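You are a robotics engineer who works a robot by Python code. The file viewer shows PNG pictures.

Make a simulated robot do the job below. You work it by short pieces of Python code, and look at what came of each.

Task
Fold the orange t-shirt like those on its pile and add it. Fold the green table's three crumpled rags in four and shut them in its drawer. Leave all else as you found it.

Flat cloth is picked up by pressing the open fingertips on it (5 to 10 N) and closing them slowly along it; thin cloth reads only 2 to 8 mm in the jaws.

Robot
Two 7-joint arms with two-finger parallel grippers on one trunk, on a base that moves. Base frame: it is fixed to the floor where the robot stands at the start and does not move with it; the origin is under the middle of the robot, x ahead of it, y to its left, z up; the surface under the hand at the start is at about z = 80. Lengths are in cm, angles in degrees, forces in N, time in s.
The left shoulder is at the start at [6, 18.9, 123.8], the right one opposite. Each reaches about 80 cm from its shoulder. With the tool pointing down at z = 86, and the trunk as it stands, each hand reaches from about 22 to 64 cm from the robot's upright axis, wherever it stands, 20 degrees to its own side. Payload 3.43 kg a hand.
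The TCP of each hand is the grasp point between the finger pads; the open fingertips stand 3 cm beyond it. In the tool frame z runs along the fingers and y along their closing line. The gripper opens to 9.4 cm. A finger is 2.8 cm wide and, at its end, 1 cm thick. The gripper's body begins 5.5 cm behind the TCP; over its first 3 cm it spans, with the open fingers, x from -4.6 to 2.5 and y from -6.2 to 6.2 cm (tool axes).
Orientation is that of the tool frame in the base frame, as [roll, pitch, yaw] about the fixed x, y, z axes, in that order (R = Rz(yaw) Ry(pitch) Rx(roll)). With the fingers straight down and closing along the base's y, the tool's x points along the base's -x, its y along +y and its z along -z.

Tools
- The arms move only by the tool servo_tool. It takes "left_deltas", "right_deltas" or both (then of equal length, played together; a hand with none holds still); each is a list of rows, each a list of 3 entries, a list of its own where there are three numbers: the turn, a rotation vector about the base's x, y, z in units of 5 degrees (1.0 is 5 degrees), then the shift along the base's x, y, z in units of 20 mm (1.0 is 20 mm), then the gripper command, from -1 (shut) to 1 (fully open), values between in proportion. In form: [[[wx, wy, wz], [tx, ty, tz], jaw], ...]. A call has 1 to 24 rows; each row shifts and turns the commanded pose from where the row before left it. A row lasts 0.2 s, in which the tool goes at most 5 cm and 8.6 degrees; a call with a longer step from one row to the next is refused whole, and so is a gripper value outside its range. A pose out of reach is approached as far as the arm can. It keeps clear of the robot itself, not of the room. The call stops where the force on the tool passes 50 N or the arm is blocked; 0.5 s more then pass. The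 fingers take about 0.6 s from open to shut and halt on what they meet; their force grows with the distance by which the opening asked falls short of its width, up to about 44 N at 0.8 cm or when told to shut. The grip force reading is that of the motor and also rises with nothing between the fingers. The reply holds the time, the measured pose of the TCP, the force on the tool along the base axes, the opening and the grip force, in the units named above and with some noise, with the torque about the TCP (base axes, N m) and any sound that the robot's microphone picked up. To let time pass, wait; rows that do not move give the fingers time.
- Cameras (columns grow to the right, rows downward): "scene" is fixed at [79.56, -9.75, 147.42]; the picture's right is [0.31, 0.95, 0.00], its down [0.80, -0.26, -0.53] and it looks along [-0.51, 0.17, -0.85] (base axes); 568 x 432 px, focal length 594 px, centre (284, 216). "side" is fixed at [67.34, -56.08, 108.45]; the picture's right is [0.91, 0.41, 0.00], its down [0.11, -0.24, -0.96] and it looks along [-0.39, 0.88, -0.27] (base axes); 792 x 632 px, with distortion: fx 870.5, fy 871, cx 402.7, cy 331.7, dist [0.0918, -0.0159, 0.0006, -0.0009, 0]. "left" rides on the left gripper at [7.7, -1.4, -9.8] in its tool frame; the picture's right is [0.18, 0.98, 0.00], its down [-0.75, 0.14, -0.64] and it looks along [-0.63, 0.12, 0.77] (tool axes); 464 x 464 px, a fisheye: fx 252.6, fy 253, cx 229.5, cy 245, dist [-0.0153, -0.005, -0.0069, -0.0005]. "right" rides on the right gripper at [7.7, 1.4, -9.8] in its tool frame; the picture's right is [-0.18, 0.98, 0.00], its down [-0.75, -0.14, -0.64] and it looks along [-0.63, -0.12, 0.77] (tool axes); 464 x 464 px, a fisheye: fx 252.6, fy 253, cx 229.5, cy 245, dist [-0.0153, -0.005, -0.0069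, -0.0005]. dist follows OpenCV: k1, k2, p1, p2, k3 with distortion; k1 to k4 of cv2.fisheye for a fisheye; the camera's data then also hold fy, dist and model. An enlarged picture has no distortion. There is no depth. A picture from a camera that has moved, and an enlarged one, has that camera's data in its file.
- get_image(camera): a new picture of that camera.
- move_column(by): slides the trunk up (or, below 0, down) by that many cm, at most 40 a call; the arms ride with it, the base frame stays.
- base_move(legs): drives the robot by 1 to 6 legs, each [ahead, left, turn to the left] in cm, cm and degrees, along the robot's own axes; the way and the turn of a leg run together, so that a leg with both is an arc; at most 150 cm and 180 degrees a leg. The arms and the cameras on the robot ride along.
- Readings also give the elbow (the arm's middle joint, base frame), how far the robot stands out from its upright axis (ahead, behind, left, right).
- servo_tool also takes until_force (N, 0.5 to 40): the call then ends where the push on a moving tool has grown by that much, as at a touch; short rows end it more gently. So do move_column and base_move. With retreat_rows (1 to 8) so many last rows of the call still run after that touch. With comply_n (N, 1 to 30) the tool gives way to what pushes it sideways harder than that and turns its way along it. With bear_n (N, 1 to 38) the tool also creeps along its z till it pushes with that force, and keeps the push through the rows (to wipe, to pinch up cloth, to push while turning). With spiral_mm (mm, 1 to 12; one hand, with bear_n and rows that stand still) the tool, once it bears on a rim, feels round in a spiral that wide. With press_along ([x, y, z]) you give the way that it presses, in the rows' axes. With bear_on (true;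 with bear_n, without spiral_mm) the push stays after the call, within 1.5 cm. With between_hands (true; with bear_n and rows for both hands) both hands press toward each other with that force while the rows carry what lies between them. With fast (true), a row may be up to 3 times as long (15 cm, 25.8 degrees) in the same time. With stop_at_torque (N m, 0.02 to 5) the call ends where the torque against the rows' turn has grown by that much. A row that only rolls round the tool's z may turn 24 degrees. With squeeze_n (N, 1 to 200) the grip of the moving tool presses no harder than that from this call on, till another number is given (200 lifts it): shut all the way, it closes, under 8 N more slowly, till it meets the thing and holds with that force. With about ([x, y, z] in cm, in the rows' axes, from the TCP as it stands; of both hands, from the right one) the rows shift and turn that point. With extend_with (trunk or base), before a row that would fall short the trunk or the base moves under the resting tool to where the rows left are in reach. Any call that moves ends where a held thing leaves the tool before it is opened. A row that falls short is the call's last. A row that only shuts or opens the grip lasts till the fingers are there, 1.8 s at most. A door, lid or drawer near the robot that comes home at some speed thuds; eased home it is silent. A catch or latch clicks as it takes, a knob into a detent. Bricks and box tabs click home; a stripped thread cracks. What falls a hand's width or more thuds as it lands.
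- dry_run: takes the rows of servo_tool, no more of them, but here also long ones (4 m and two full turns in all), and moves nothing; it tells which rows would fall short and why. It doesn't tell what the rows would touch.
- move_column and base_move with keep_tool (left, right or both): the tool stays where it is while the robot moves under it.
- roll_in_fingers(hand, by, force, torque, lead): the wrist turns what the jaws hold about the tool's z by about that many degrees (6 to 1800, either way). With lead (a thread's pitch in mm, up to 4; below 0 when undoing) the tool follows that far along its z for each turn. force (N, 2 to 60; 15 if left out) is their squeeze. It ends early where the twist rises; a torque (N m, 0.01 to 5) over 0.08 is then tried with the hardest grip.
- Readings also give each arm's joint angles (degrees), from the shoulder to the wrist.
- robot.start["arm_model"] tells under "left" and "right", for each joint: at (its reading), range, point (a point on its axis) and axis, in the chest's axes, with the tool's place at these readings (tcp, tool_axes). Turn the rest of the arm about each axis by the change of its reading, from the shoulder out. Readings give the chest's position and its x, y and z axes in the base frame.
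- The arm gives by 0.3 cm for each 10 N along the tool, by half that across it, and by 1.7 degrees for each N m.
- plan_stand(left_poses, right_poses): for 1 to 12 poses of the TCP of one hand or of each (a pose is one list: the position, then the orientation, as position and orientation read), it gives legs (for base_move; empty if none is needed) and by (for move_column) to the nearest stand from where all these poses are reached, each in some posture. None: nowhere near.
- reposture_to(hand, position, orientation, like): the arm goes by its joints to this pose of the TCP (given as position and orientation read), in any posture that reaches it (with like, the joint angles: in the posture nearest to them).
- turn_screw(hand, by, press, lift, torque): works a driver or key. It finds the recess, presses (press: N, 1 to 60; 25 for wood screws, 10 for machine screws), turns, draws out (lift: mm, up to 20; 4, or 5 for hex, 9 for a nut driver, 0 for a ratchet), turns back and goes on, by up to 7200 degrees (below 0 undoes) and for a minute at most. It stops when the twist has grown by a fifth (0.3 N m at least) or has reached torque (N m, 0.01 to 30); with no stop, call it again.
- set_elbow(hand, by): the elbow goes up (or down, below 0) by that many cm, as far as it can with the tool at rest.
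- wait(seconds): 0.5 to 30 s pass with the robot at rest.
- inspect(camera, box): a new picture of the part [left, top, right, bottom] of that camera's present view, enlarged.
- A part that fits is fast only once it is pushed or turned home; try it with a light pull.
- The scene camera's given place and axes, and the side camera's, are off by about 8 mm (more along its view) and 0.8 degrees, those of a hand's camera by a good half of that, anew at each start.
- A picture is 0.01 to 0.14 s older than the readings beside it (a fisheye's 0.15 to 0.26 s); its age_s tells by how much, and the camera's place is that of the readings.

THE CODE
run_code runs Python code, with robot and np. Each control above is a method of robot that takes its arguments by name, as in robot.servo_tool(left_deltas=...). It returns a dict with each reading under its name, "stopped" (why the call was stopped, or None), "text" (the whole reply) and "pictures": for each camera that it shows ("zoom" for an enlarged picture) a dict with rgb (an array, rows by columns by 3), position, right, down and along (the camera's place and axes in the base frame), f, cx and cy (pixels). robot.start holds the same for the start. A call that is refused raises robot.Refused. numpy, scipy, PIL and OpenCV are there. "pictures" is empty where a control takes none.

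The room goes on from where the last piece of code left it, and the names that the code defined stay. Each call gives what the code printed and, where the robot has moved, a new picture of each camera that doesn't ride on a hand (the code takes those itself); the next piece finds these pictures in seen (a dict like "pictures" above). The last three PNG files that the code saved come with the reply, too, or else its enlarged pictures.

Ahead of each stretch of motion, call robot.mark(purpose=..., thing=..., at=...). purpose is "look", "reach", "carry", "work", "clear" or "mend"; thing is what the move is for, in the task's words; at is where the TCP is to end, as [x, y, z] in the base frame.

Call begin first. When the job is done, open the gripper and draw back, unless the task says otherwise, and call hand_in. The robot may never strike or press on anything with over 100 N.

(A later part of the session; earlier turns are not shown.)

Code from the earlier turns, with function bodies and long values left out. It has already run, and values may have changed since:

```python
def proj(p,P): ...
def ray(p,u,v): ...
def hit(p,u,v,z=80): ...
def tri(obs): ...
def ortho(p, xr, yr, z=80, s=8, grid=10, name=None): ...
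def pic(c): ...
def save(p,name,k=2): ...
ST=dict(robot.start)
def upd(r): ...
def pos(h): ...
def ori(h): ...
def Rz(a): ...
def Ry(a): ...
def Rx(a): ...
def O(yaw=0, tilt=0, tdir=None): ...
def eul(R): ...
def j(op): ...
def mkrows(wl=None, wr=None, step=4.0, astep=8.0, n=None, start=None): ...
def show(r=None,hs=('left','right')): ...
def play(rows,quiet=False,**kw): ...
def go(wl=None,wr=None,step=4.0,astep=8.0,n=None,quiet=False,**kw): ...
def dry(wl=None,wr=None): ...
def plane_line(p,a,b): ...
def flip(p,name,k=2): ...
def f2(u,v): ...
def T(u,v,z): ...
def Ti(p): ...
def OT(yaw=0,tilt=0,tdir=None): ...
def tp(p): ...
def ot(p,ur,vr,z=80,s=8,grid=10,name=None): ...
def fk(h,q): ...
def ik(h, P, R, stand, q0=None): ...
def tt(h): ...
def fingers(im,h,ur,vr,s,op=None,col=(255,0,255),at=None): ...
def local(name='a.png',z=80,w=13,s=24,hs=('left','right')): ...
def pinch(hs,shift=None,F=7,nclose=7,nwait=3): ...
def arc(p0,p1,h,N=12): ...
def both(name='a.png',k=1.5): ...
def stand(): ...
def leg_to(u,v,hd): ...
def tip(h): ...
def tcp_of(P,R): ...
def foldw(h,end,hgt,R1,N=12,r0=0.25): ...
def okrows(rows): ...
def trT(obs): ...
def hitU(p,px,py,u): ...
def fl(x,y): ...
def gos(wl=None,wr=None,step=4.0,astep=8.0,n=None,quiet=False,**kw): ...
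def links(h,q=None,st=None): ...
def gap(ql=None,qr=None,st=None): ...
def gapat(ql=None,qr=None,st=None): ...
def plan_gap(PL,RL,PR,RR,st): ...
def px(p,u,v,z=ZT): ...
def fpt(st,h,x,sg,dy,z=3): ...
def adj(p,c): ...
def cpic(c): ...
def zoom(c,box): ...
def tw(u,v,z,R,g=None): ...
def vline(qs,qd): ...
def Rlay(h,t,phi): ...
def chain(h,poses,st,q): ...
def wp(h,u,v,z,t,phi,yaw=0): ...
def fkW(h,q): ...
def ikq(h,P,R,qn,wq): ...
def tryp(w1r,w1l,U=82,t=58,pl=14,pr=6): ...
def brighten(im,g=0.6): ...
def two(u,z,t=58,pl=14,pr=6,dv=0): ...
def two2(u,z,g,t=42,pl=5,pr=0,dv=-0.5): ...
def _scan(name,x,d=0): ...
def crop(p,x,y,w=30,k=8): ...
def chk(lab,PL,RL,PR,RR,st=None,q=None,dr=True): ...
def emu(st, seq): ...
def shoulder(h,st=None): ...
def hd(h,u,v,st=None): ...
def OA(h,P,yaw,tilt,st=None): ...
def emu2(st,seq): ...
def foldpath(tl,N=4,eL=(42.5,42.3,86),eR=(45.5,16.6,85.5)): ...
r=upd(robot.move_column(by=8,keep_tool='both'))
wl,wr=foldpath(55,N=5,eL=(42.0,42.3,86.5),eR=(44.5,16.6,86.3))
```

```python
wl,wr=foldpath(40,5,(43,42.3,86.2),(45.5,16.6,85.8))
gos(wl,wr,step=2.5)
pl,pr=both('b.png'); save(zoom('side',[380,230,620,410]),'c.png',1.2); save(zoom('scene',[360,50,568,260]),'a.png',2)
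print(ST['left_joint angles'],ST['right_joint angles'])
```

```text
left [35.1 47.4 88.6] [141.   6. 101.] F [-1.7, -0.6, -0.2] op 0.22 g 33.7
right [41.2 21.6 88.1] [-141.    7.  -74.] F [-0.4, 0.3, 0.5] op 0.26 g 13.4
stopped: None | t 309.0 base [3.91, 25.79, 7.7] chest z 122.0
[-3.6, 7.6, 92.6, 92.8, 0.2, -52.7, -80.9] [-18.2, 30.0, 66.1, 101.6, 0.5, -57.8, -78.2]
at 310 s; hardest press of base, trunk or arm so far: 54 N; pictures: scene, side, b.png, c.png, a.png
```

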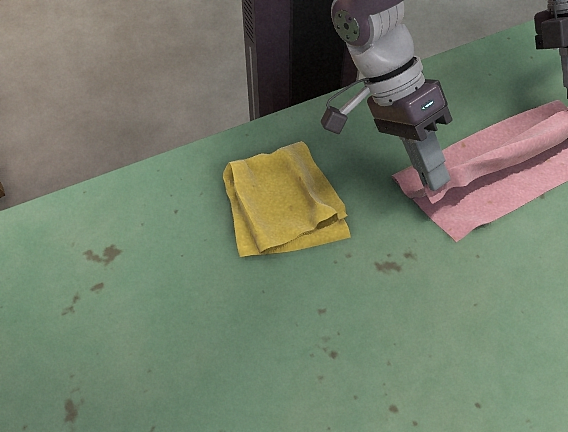

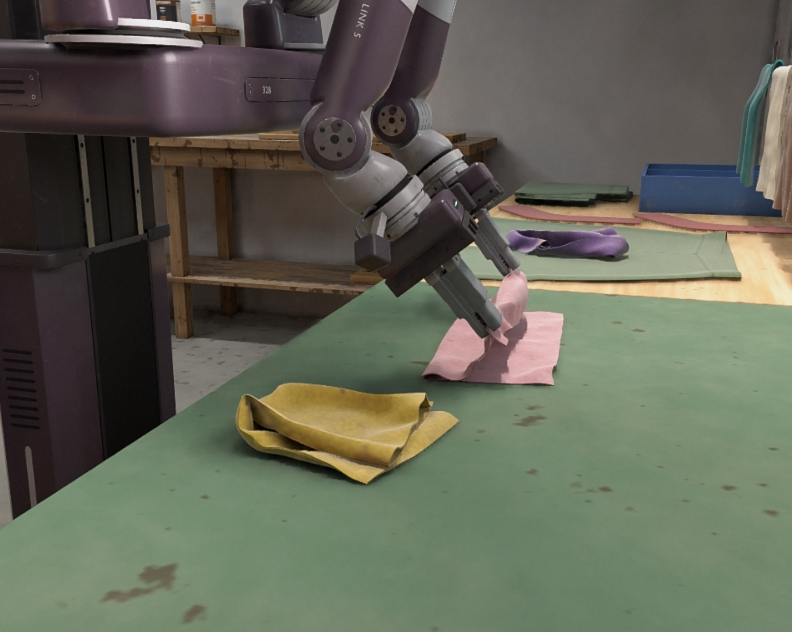

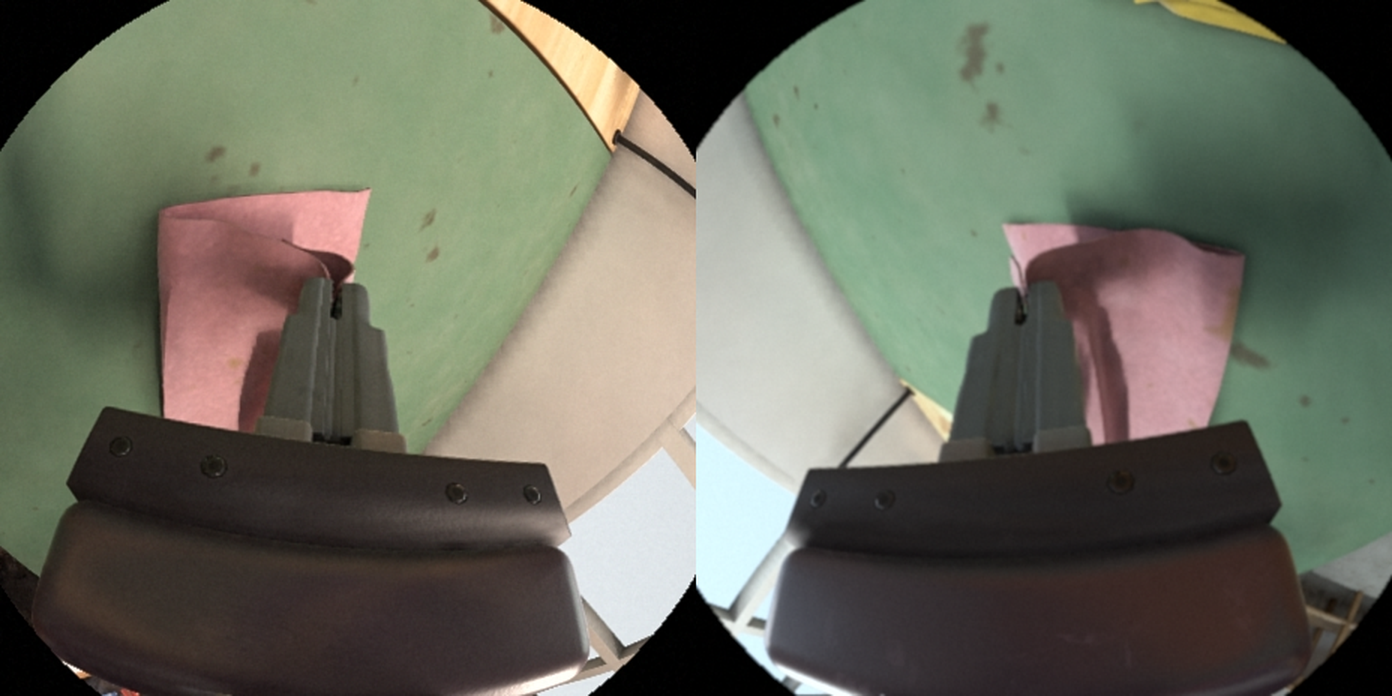

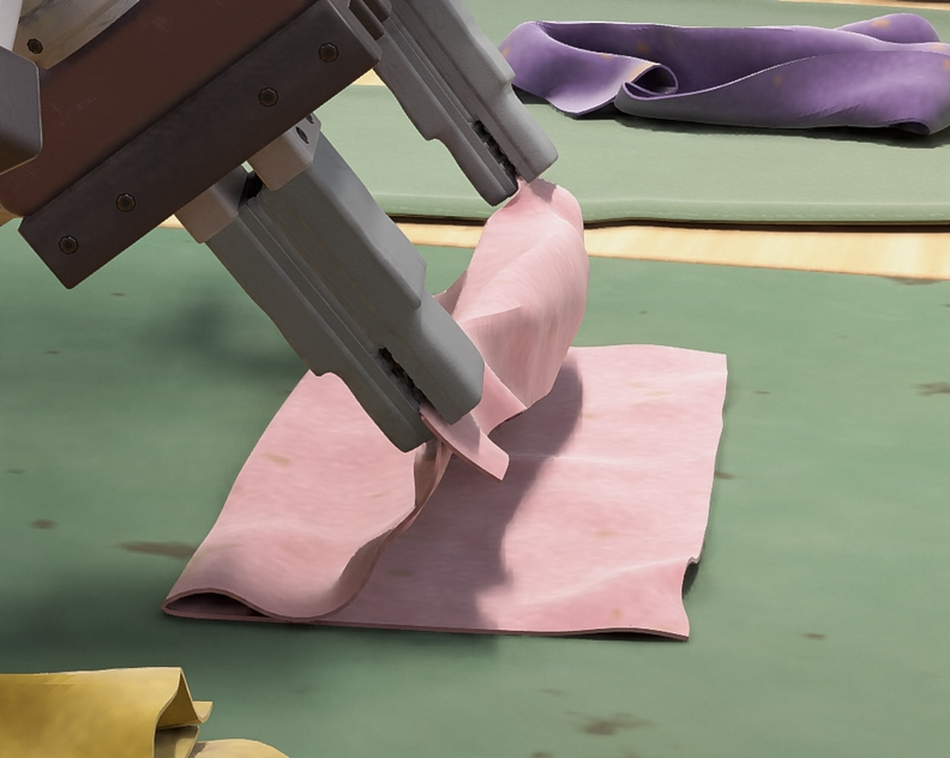

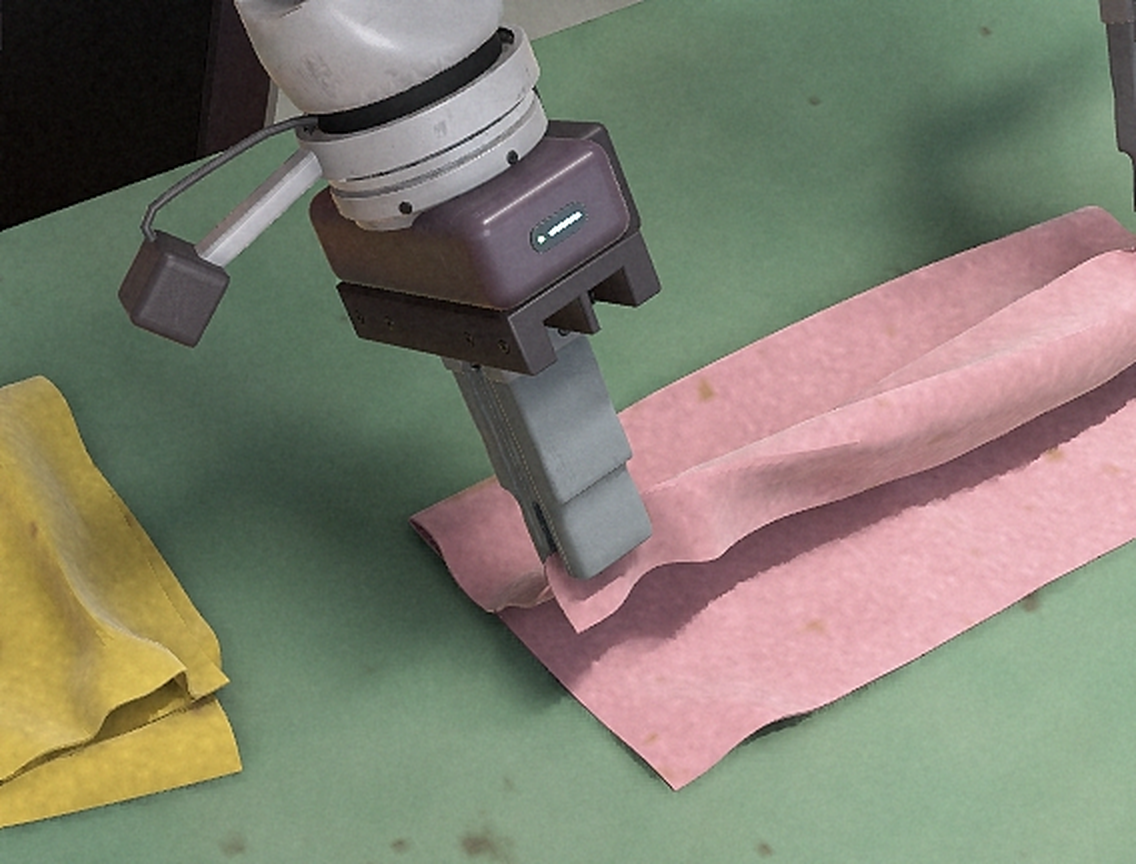

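```python
robot.mark(purpose='work',thing='pink rag',at=T(38.5,42.3,86).tolist())
L=[((43,42.3,84.6),39),((41.2,42.3,83.4),30),((39.3,42.2,82.6),20)]; Rr=[((45.5,16.6,84.2),39),((44.8,16.6,83.4),35),((44.2,16.5,83.0),30)]
gos([tw(*P,OA('left',P,-84,t)) for P,t in L],[tw(*P,OA('right',P,96,t)) for P,t in Rr],step=1.5,astep=6)
pl,pr=both('b.png'); save(zoom('side',[380,230,620,410]),'c.png',1.2); save(zoom('left',[80,100,290,310]),'a.png',2)
```

```text
left [32.5 46.9 85.4] [160.   3. 103.] F [-0.6, -1.1, -0.1] op 0.22 g 33.8
right [40.3 21.5 85.6] [-151.    6.  -75.] F [-0.3, 0.9, 0.3] op 0.3 g 13.9
stopped: None | t 311.4 base [3.91, 25.79, 7.7] chest z 122.48
at 311 s; hardest press of base, trunk or arm so far: 54 N; pictures: scene, side, b.png, c.png, a.png
```

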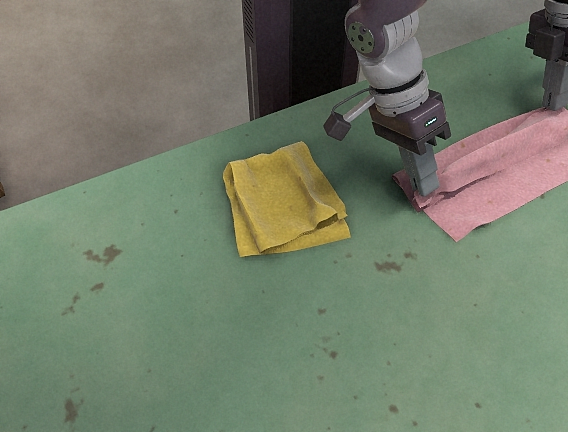

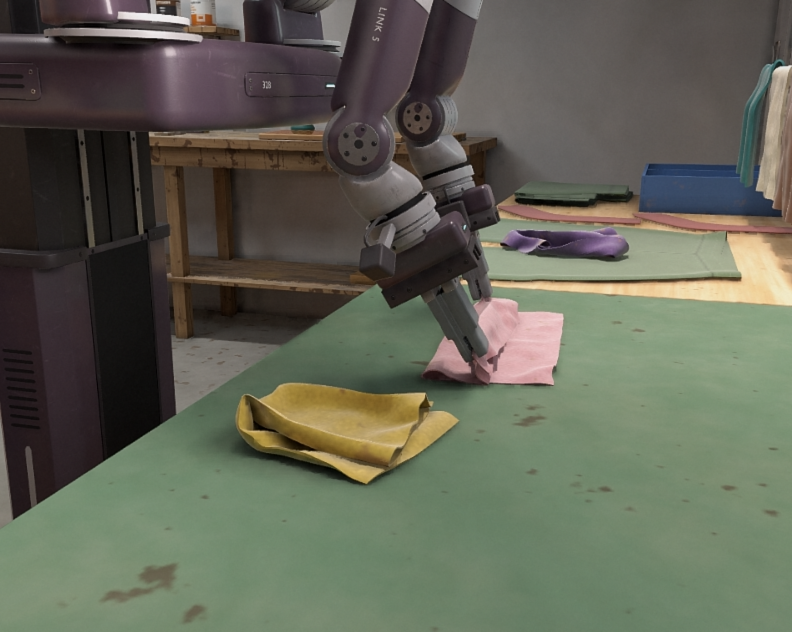

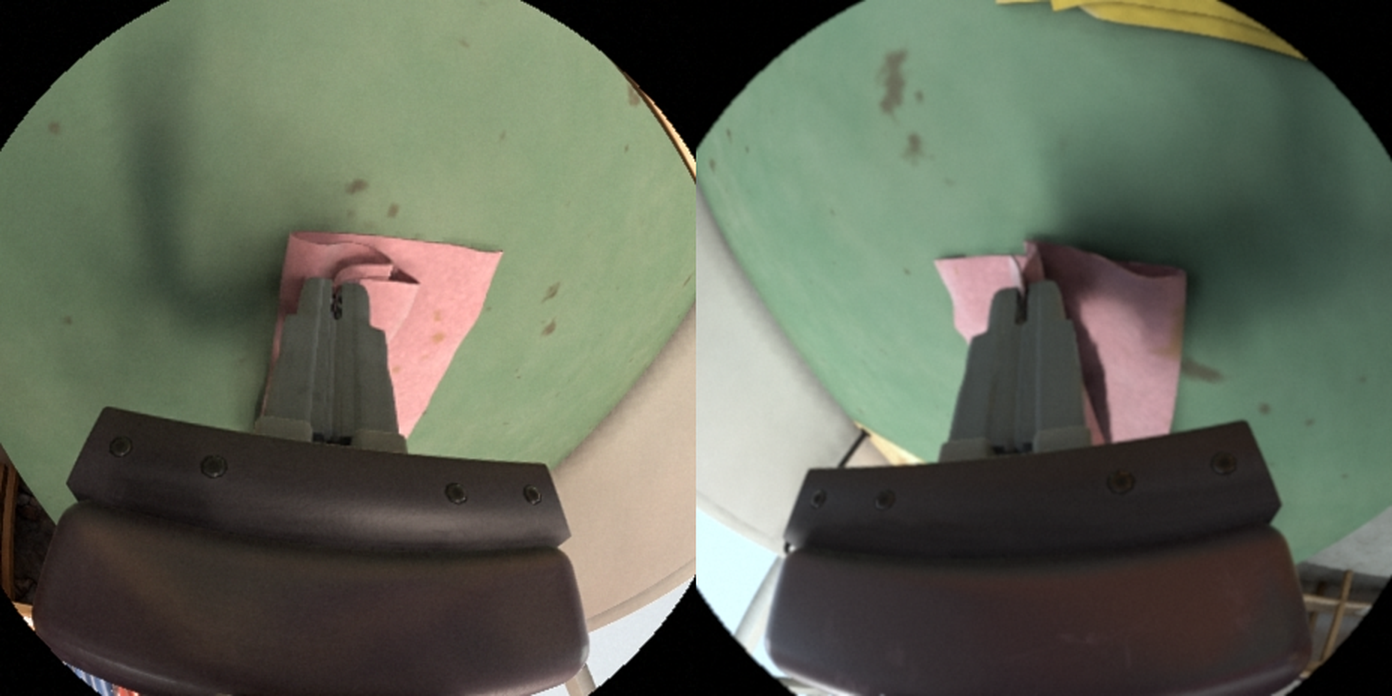

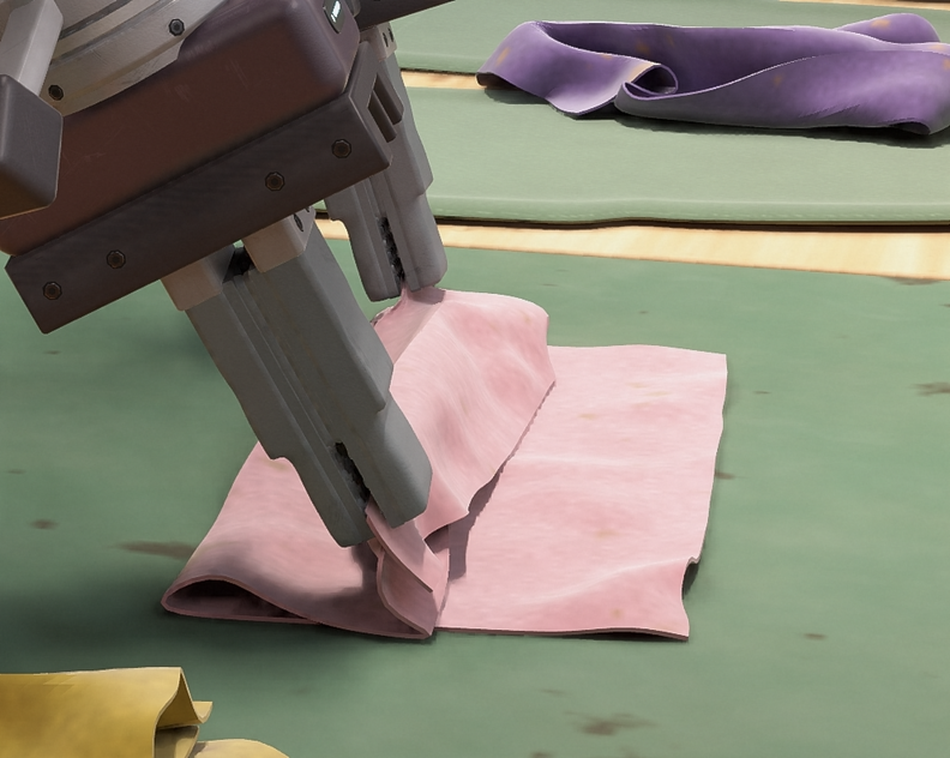

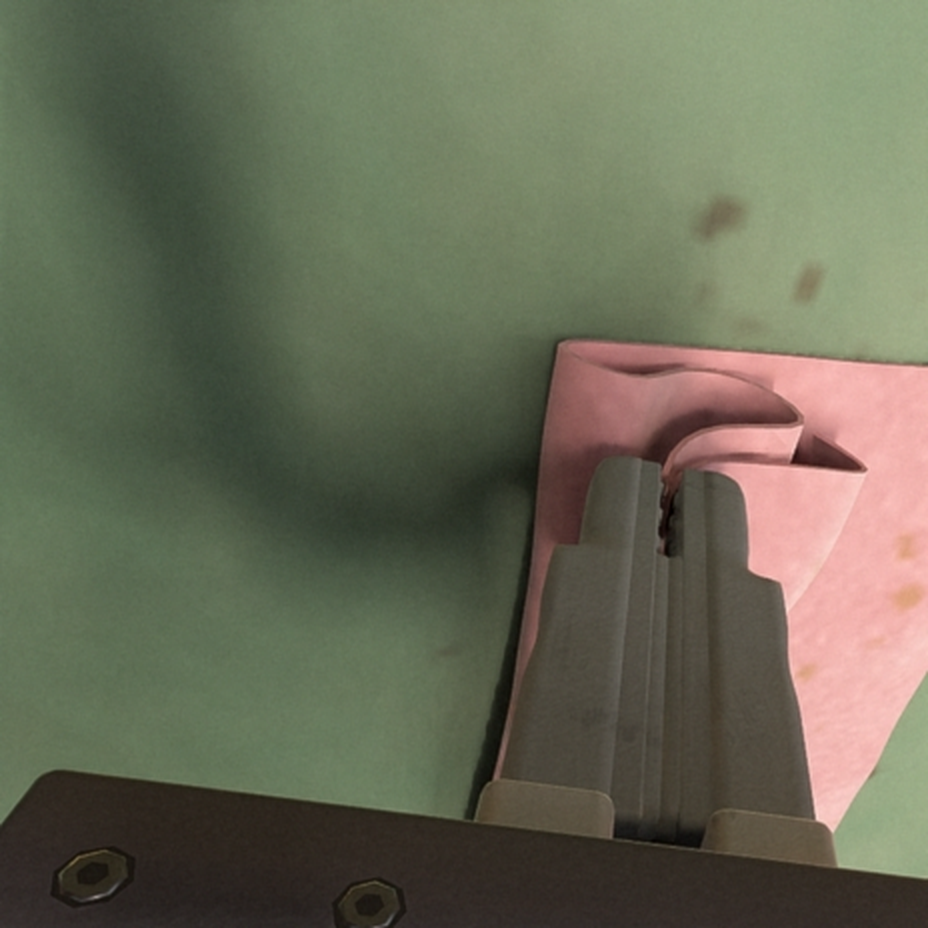

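```python
L=[((38.3,42.2,84.2),14),((36.3,42.1,84.0),6),((35.2,42.0,82.8),2)]; Rr=[((43.8,16.5,84.0),29),((43.3,16.5,84.0),28),((43,16.5,83.8),27)]
gos([tw(*P,OA('left',P,-84,t)) for P,t in L],[tw(*P,OA('right',P,96,t)) for P,t in Rr],step=1.5,astep=6)
pl,pr=both('b.png'); save(zoom('side',[380,230,620,410]),'c.png',1.2); save(zoom('left',[130,100,340,310]),'a.png',2)
```

```text
left [29.4 46.2 85.8] [178.   1. 104.] F [0.4, -2.9, 0.3] op 0.22 g 34.1
right [39.4 21.4 86.4] [-153.    6.  -75.] F [-1.4, 3.1, 0.1] op 0.3 g 13.3
stopped: None | t 312.9 base [3.91, 25.79, 7.7] chest z 122.48
at 314 s; hardest press of base, trunk or arm so far: 54 N; pictures: scene, side, b.png, c.png, a.png
```

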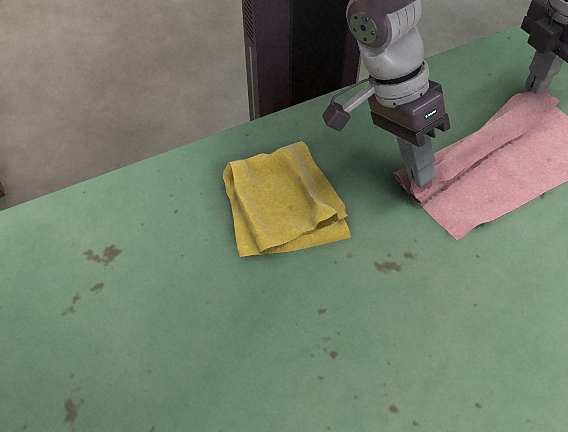

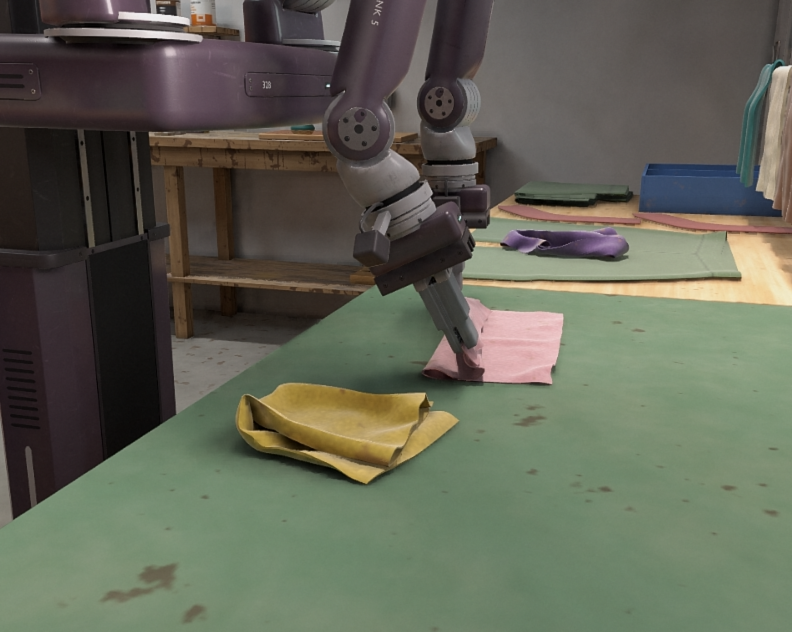

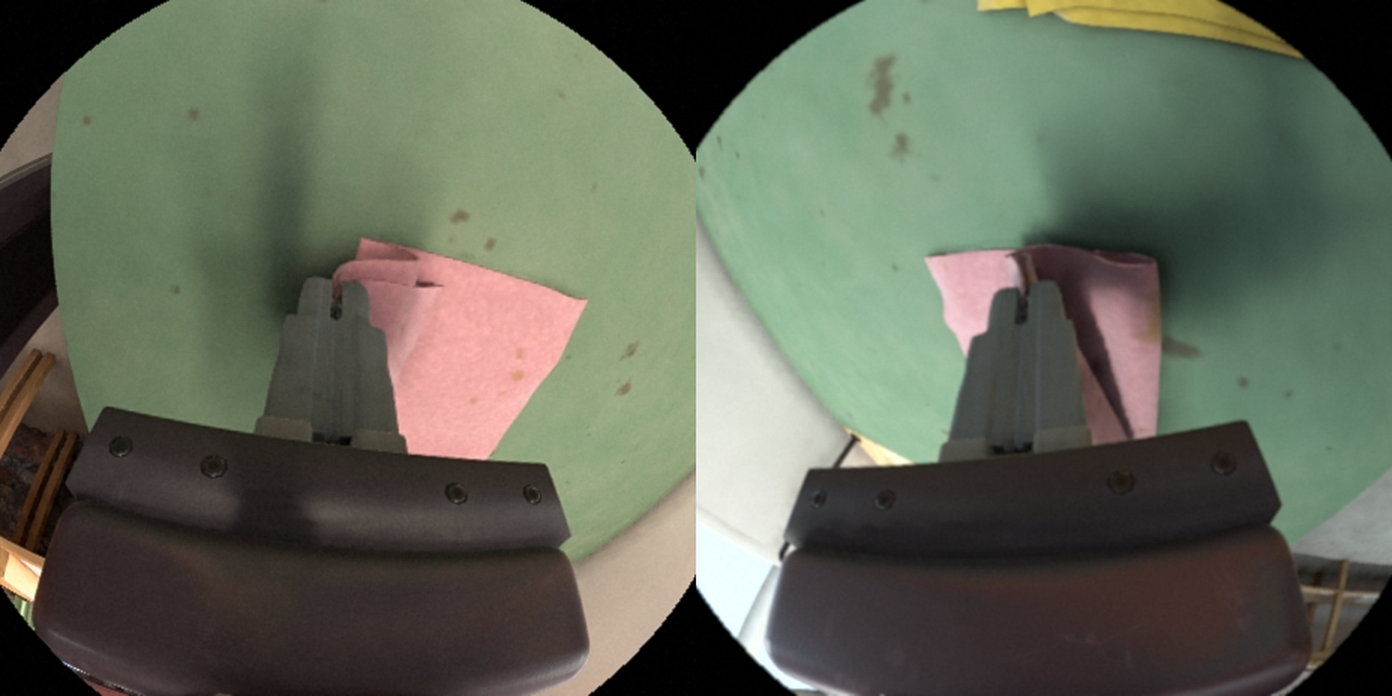

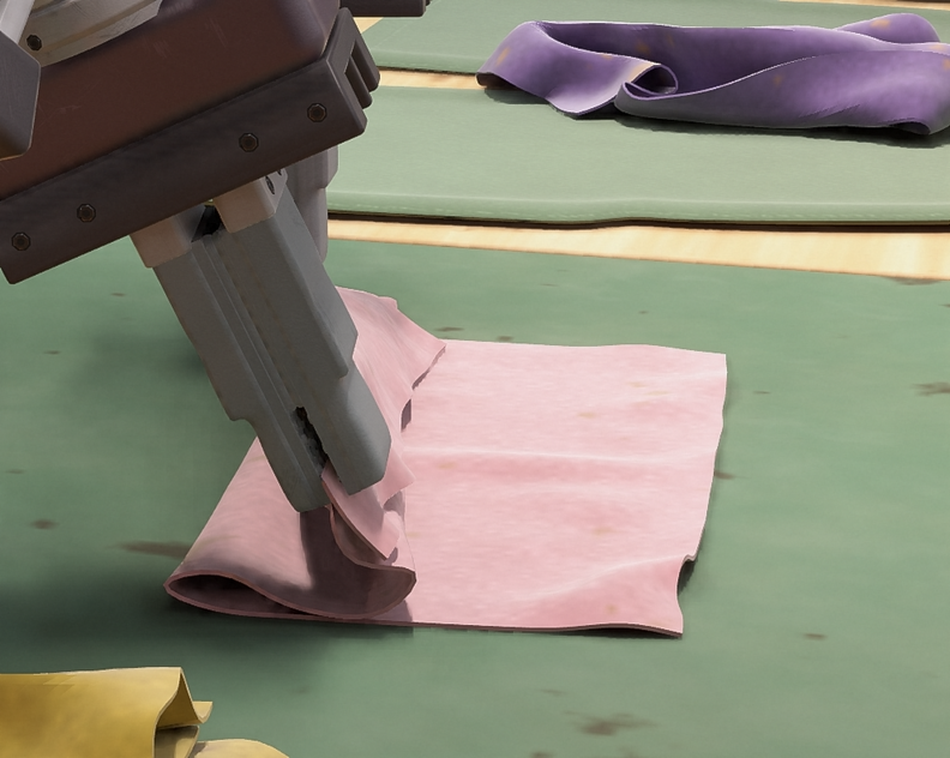

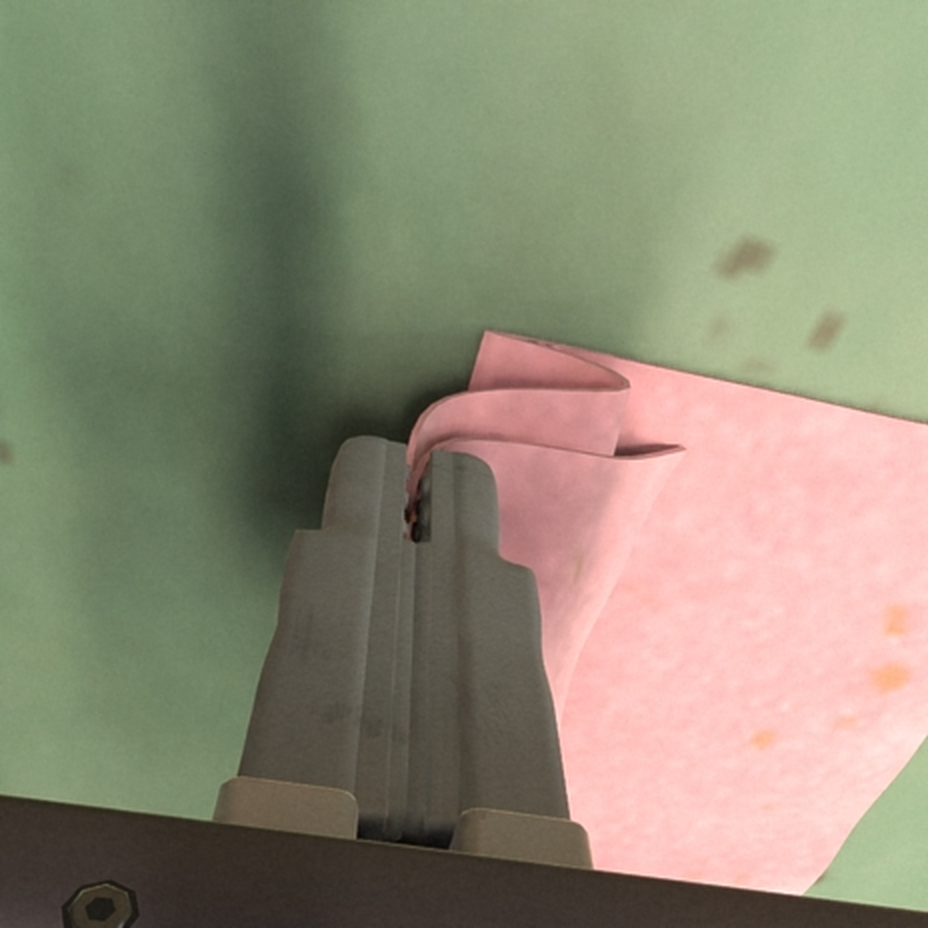

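```python
robot.mark(purpose='work',thing='pink rag',at=T(42,42.5,87).tolist())
L=[((37,42.1,85.3),12),((40.5,42.3,86),28),((43.3,42.6,85.3),41)]; Rr=[((44,16.7,84.8),31),((46,16.9,84.8),36),((47.5,17.1,83.8),41)]
gos([tw(*P,OA('left',P,-84,t)) for P,t in L],[tw(*P,OA('right',P,96,t)) for P,t in Rr],step=1.8,astep=6)
pl,pr=both('b.png'); save(zoom('side',[380,230,620,410]),'c.png',1.2); save(zoom('left',[90,100,300,310]),'a.png',2)
```

```text
left [35.3 47.8 87.6] [140.   5. 102.] F [-1.2, -0.8, -0.5] op 0.22 g 34.0
right [43.  22.3 86.1] [-140.    7.  -74.] F [-0.5, 0.8, 0.3] op 0.26 g 13.4
stopped: None | t 316.3 base [3.91, 25.79, 7.7] chest z 121.78
at 317 s; hardest press of base, trunk or arm so far: 54 N; pictures: scene, side, b.png, c.png, a.png
```

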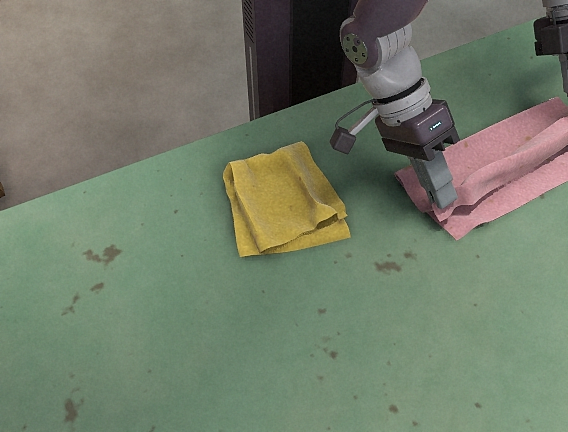

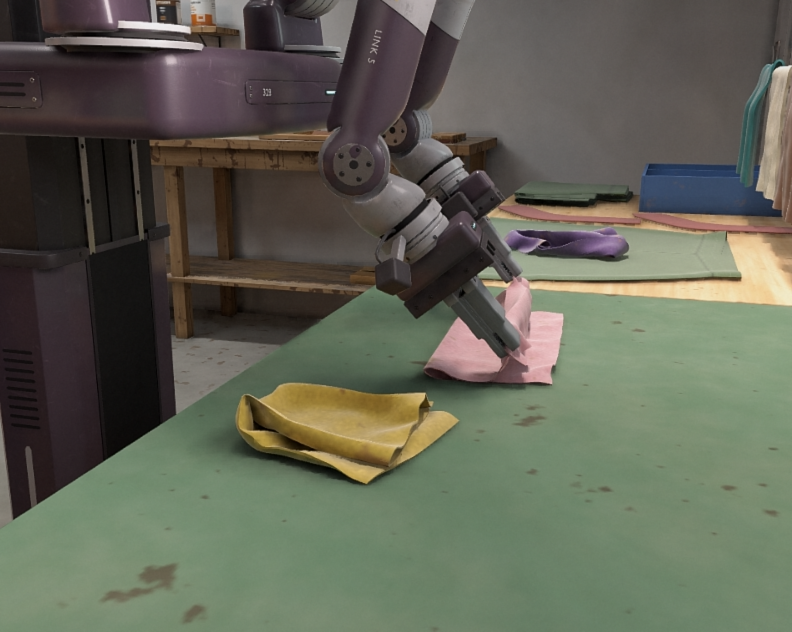

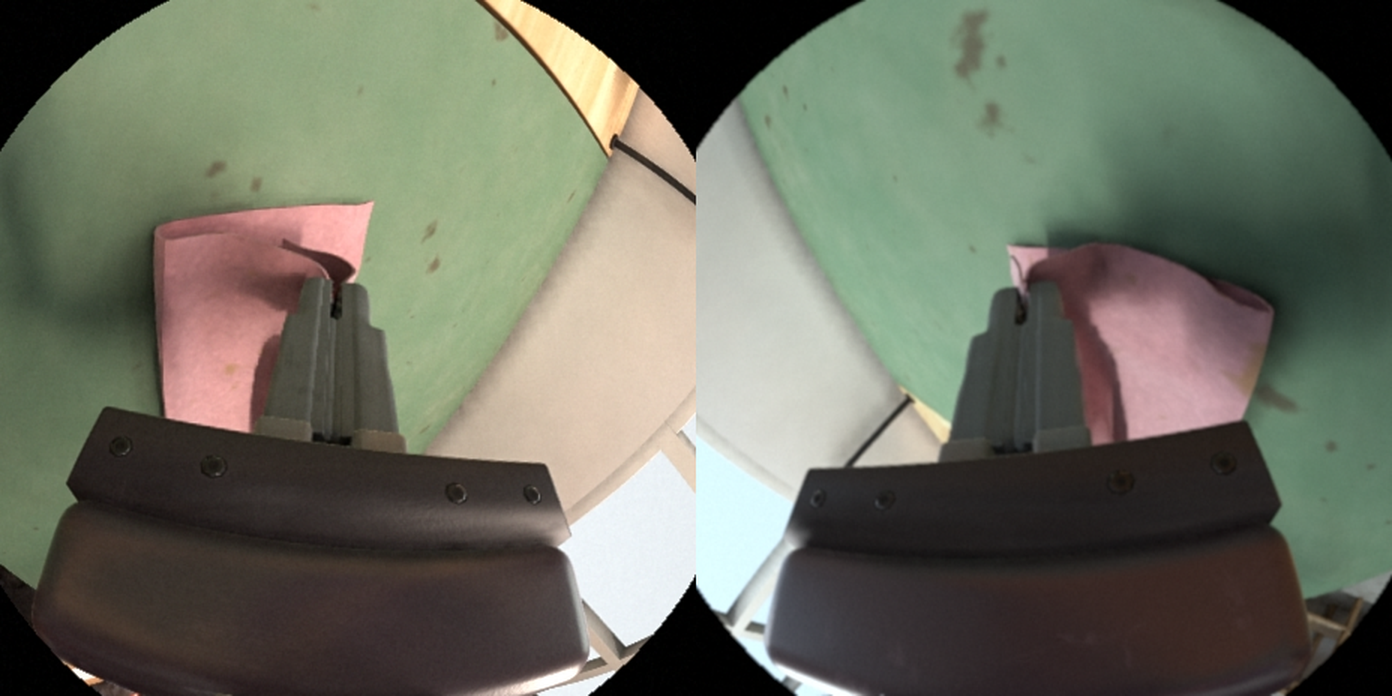

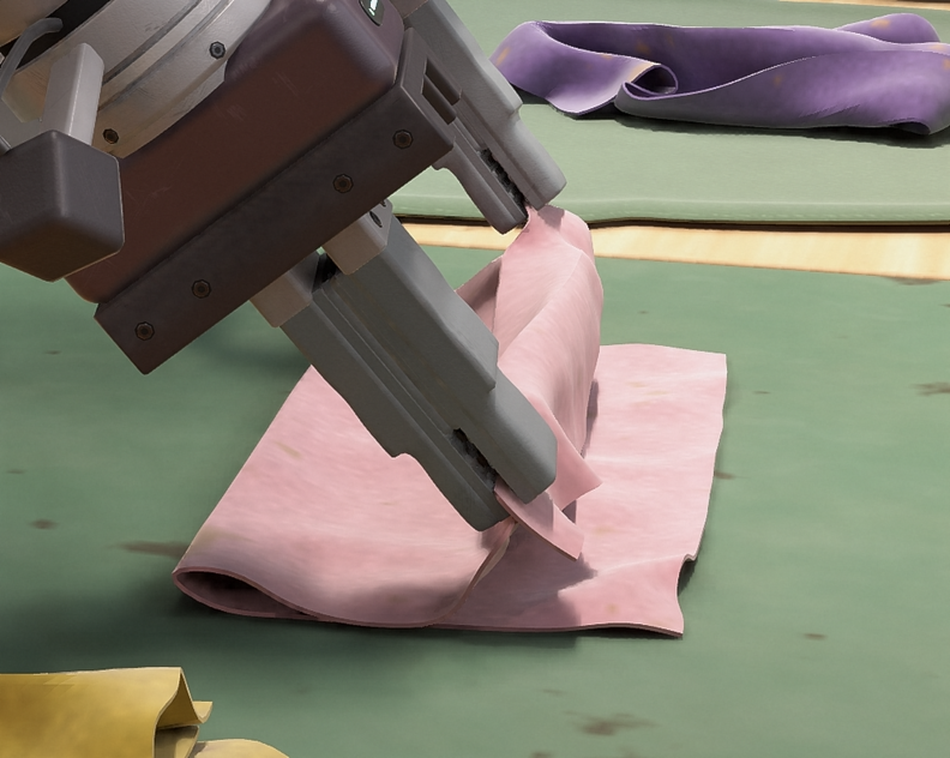

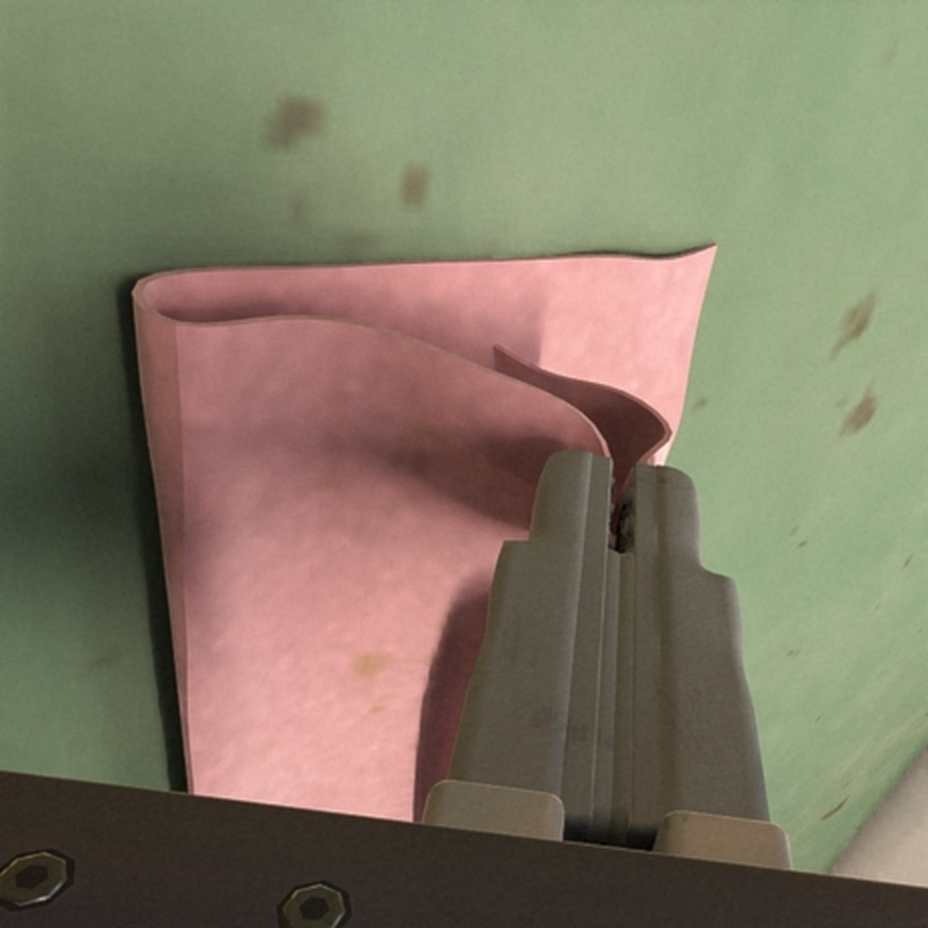

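```python
L=[((42.9,42.6,84.9),39),((41,42.5,84.3),29),((39.6,42.4,83.3),22),((39.0,42.4,82.4),19)]; Rr=[((47.3,17.1,82.9),40),((46.3,17.0,82.4),37),((45.4,17.0,82.1),34),((45,17.0,81.9),33)]
gos([tw(*P,OA('left',P,-84,t)) for P,t in L],[tw(*P,OA('right',P,96,t)) for P,t in Rr],step=1.5,astep=6)
pl,pr=both('b.png'); save(zoom('side',[380,230,620,410]),'c.png',1.2); save(zoom('left',[110,100,320,310]),'a.png',2)
```

```text
left [32.2 47.1 85.2] [161.   3. 103.] F [-0.9, -0.8, 0.0] op 0.22 g 33.8
right [40.9 22.  84.4] [-148.    7.  -74.] F [-0.2, 0.6, 0.4] op 0.3 g 12.7
stopped: None | t 318.3 base [3.91, 25.79, 7.7] chest z 121.79
at 318 s; hardest press of base, trunk or arm so far: 54 N; pictures: scene, side, b.png, c.png, a.png
```

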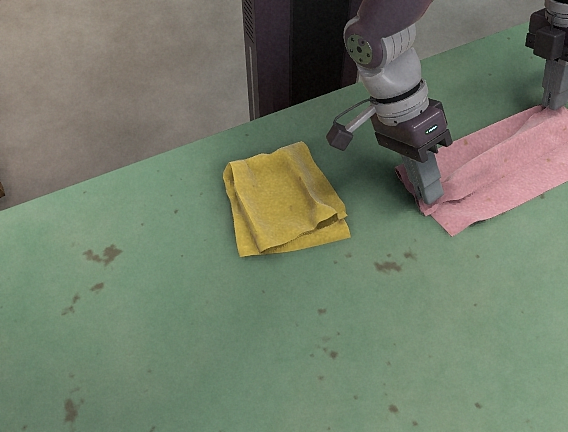

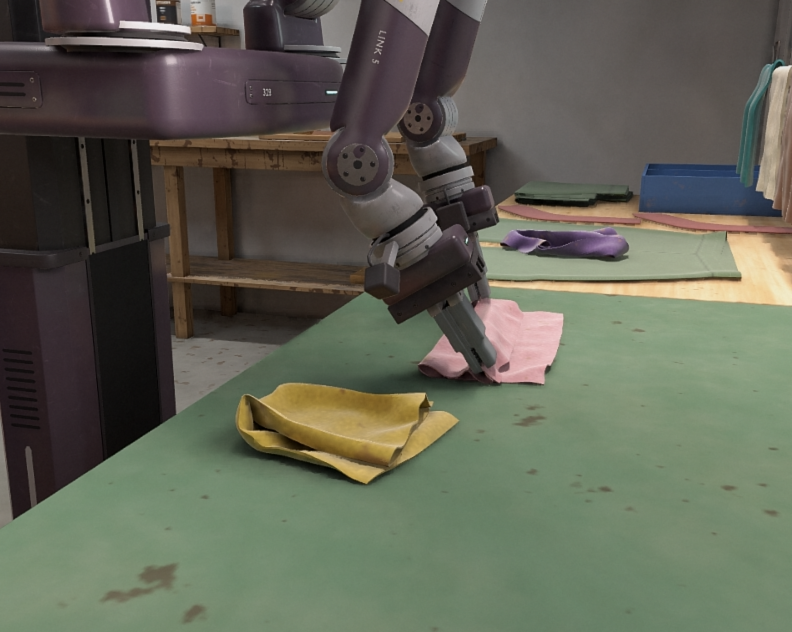

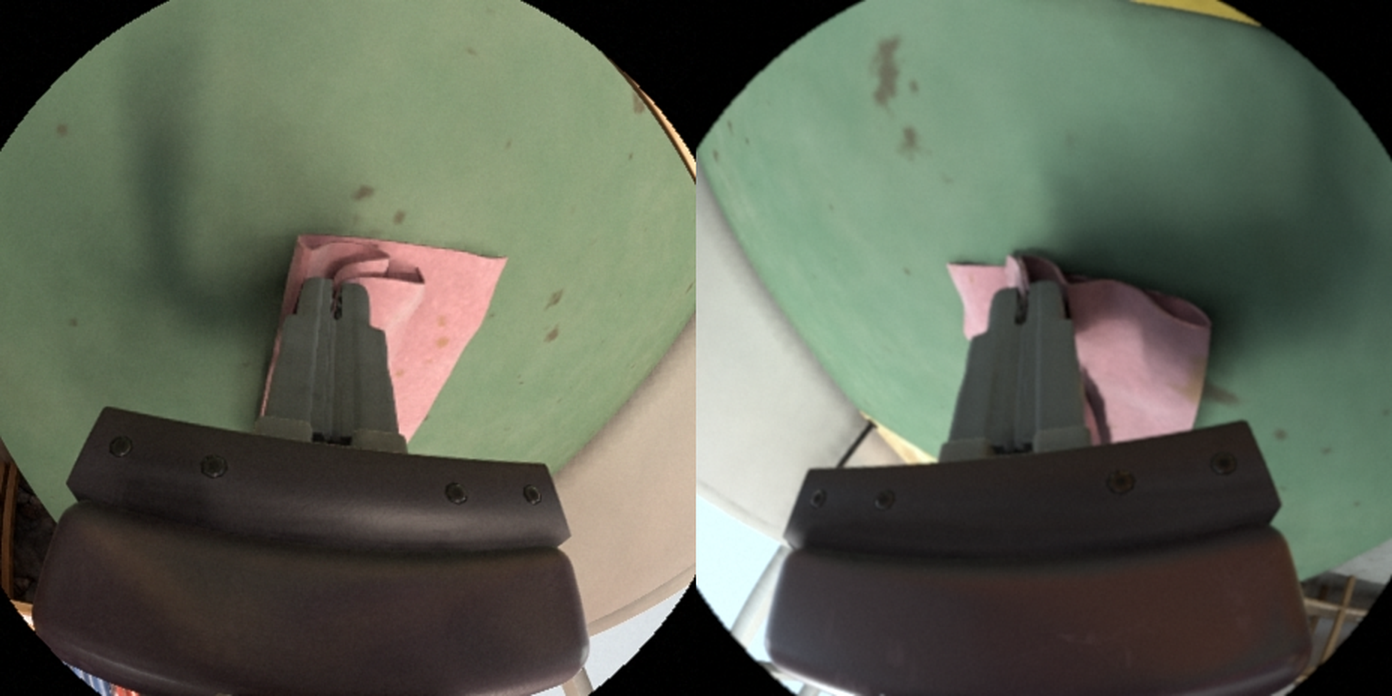

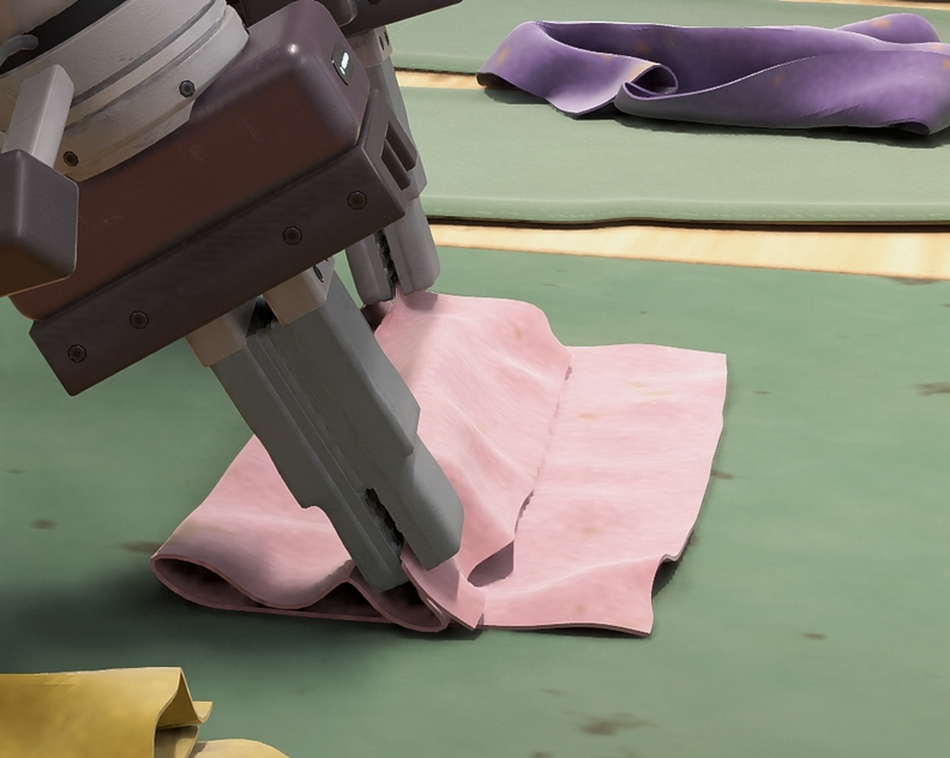

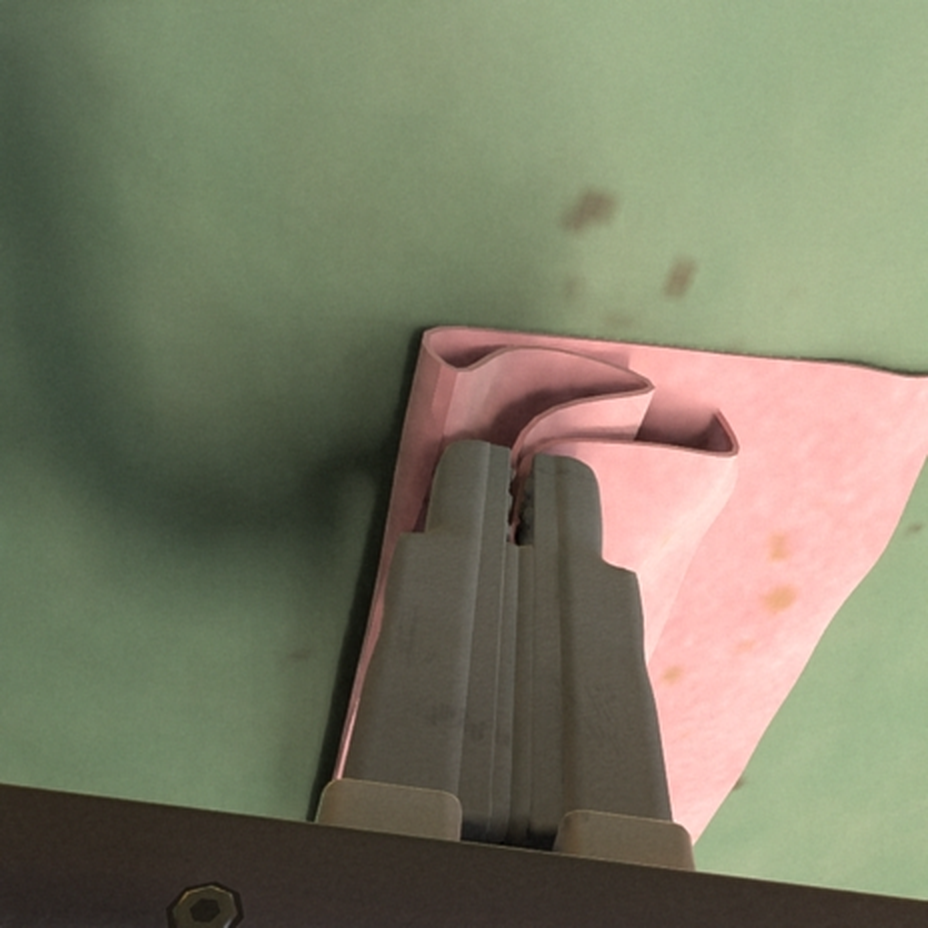

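```python
L=[((37.8,42.4,82.8),13),((36.8,42.3,82.2),9)]; Rr=[((44.8,17.0,82.2),32),((44.6,17.0,82.2),32)]
gos([tw(*P,OA('left',P,-84,t)) for P,t in L],[tw(*P,OA('right',P,96,t)) for P,t in Rr],step=1.5,astep=6,quiet=True)
save(zoom('left',[110,100,320,310]),'b.png',1.5)
L=[((38.3,42.4,82.2),16),((40.5,42.6,82.2),27)]; Rr=[((45.3,17.0,82.4),34),((46.3,17.1,82.4),37)]
gos([tw(*P,OA('left',P,-84,t)) for P,t in L],[tw(*P,OA('right',P,96,t)) for P,t in Rr],step=1.2,astep=6)
save(zoom('side',[380,230,620,410]),'c.png',1.2); save(zoom('left',[110,100,320,310]),'a.png',2)
```

```text
left [33.2 47.4 84.9] [153.   4. 103.] F [-1.2, -0.7, 0.0] op 0.22 g 33.3
right [42.  22.2 84.8] [-144.    7.  -74.] F [-0.6, 0.6, 0.3] op 0.3 g 13.2
stopped: None | t 320.7 base [3.91, 25.79, 7.7] chest z 121.79
at 321 s; hardest press of base, trunk or arm so far: 54 N; pictures: scene, side, b.png, c.png, a.png
```

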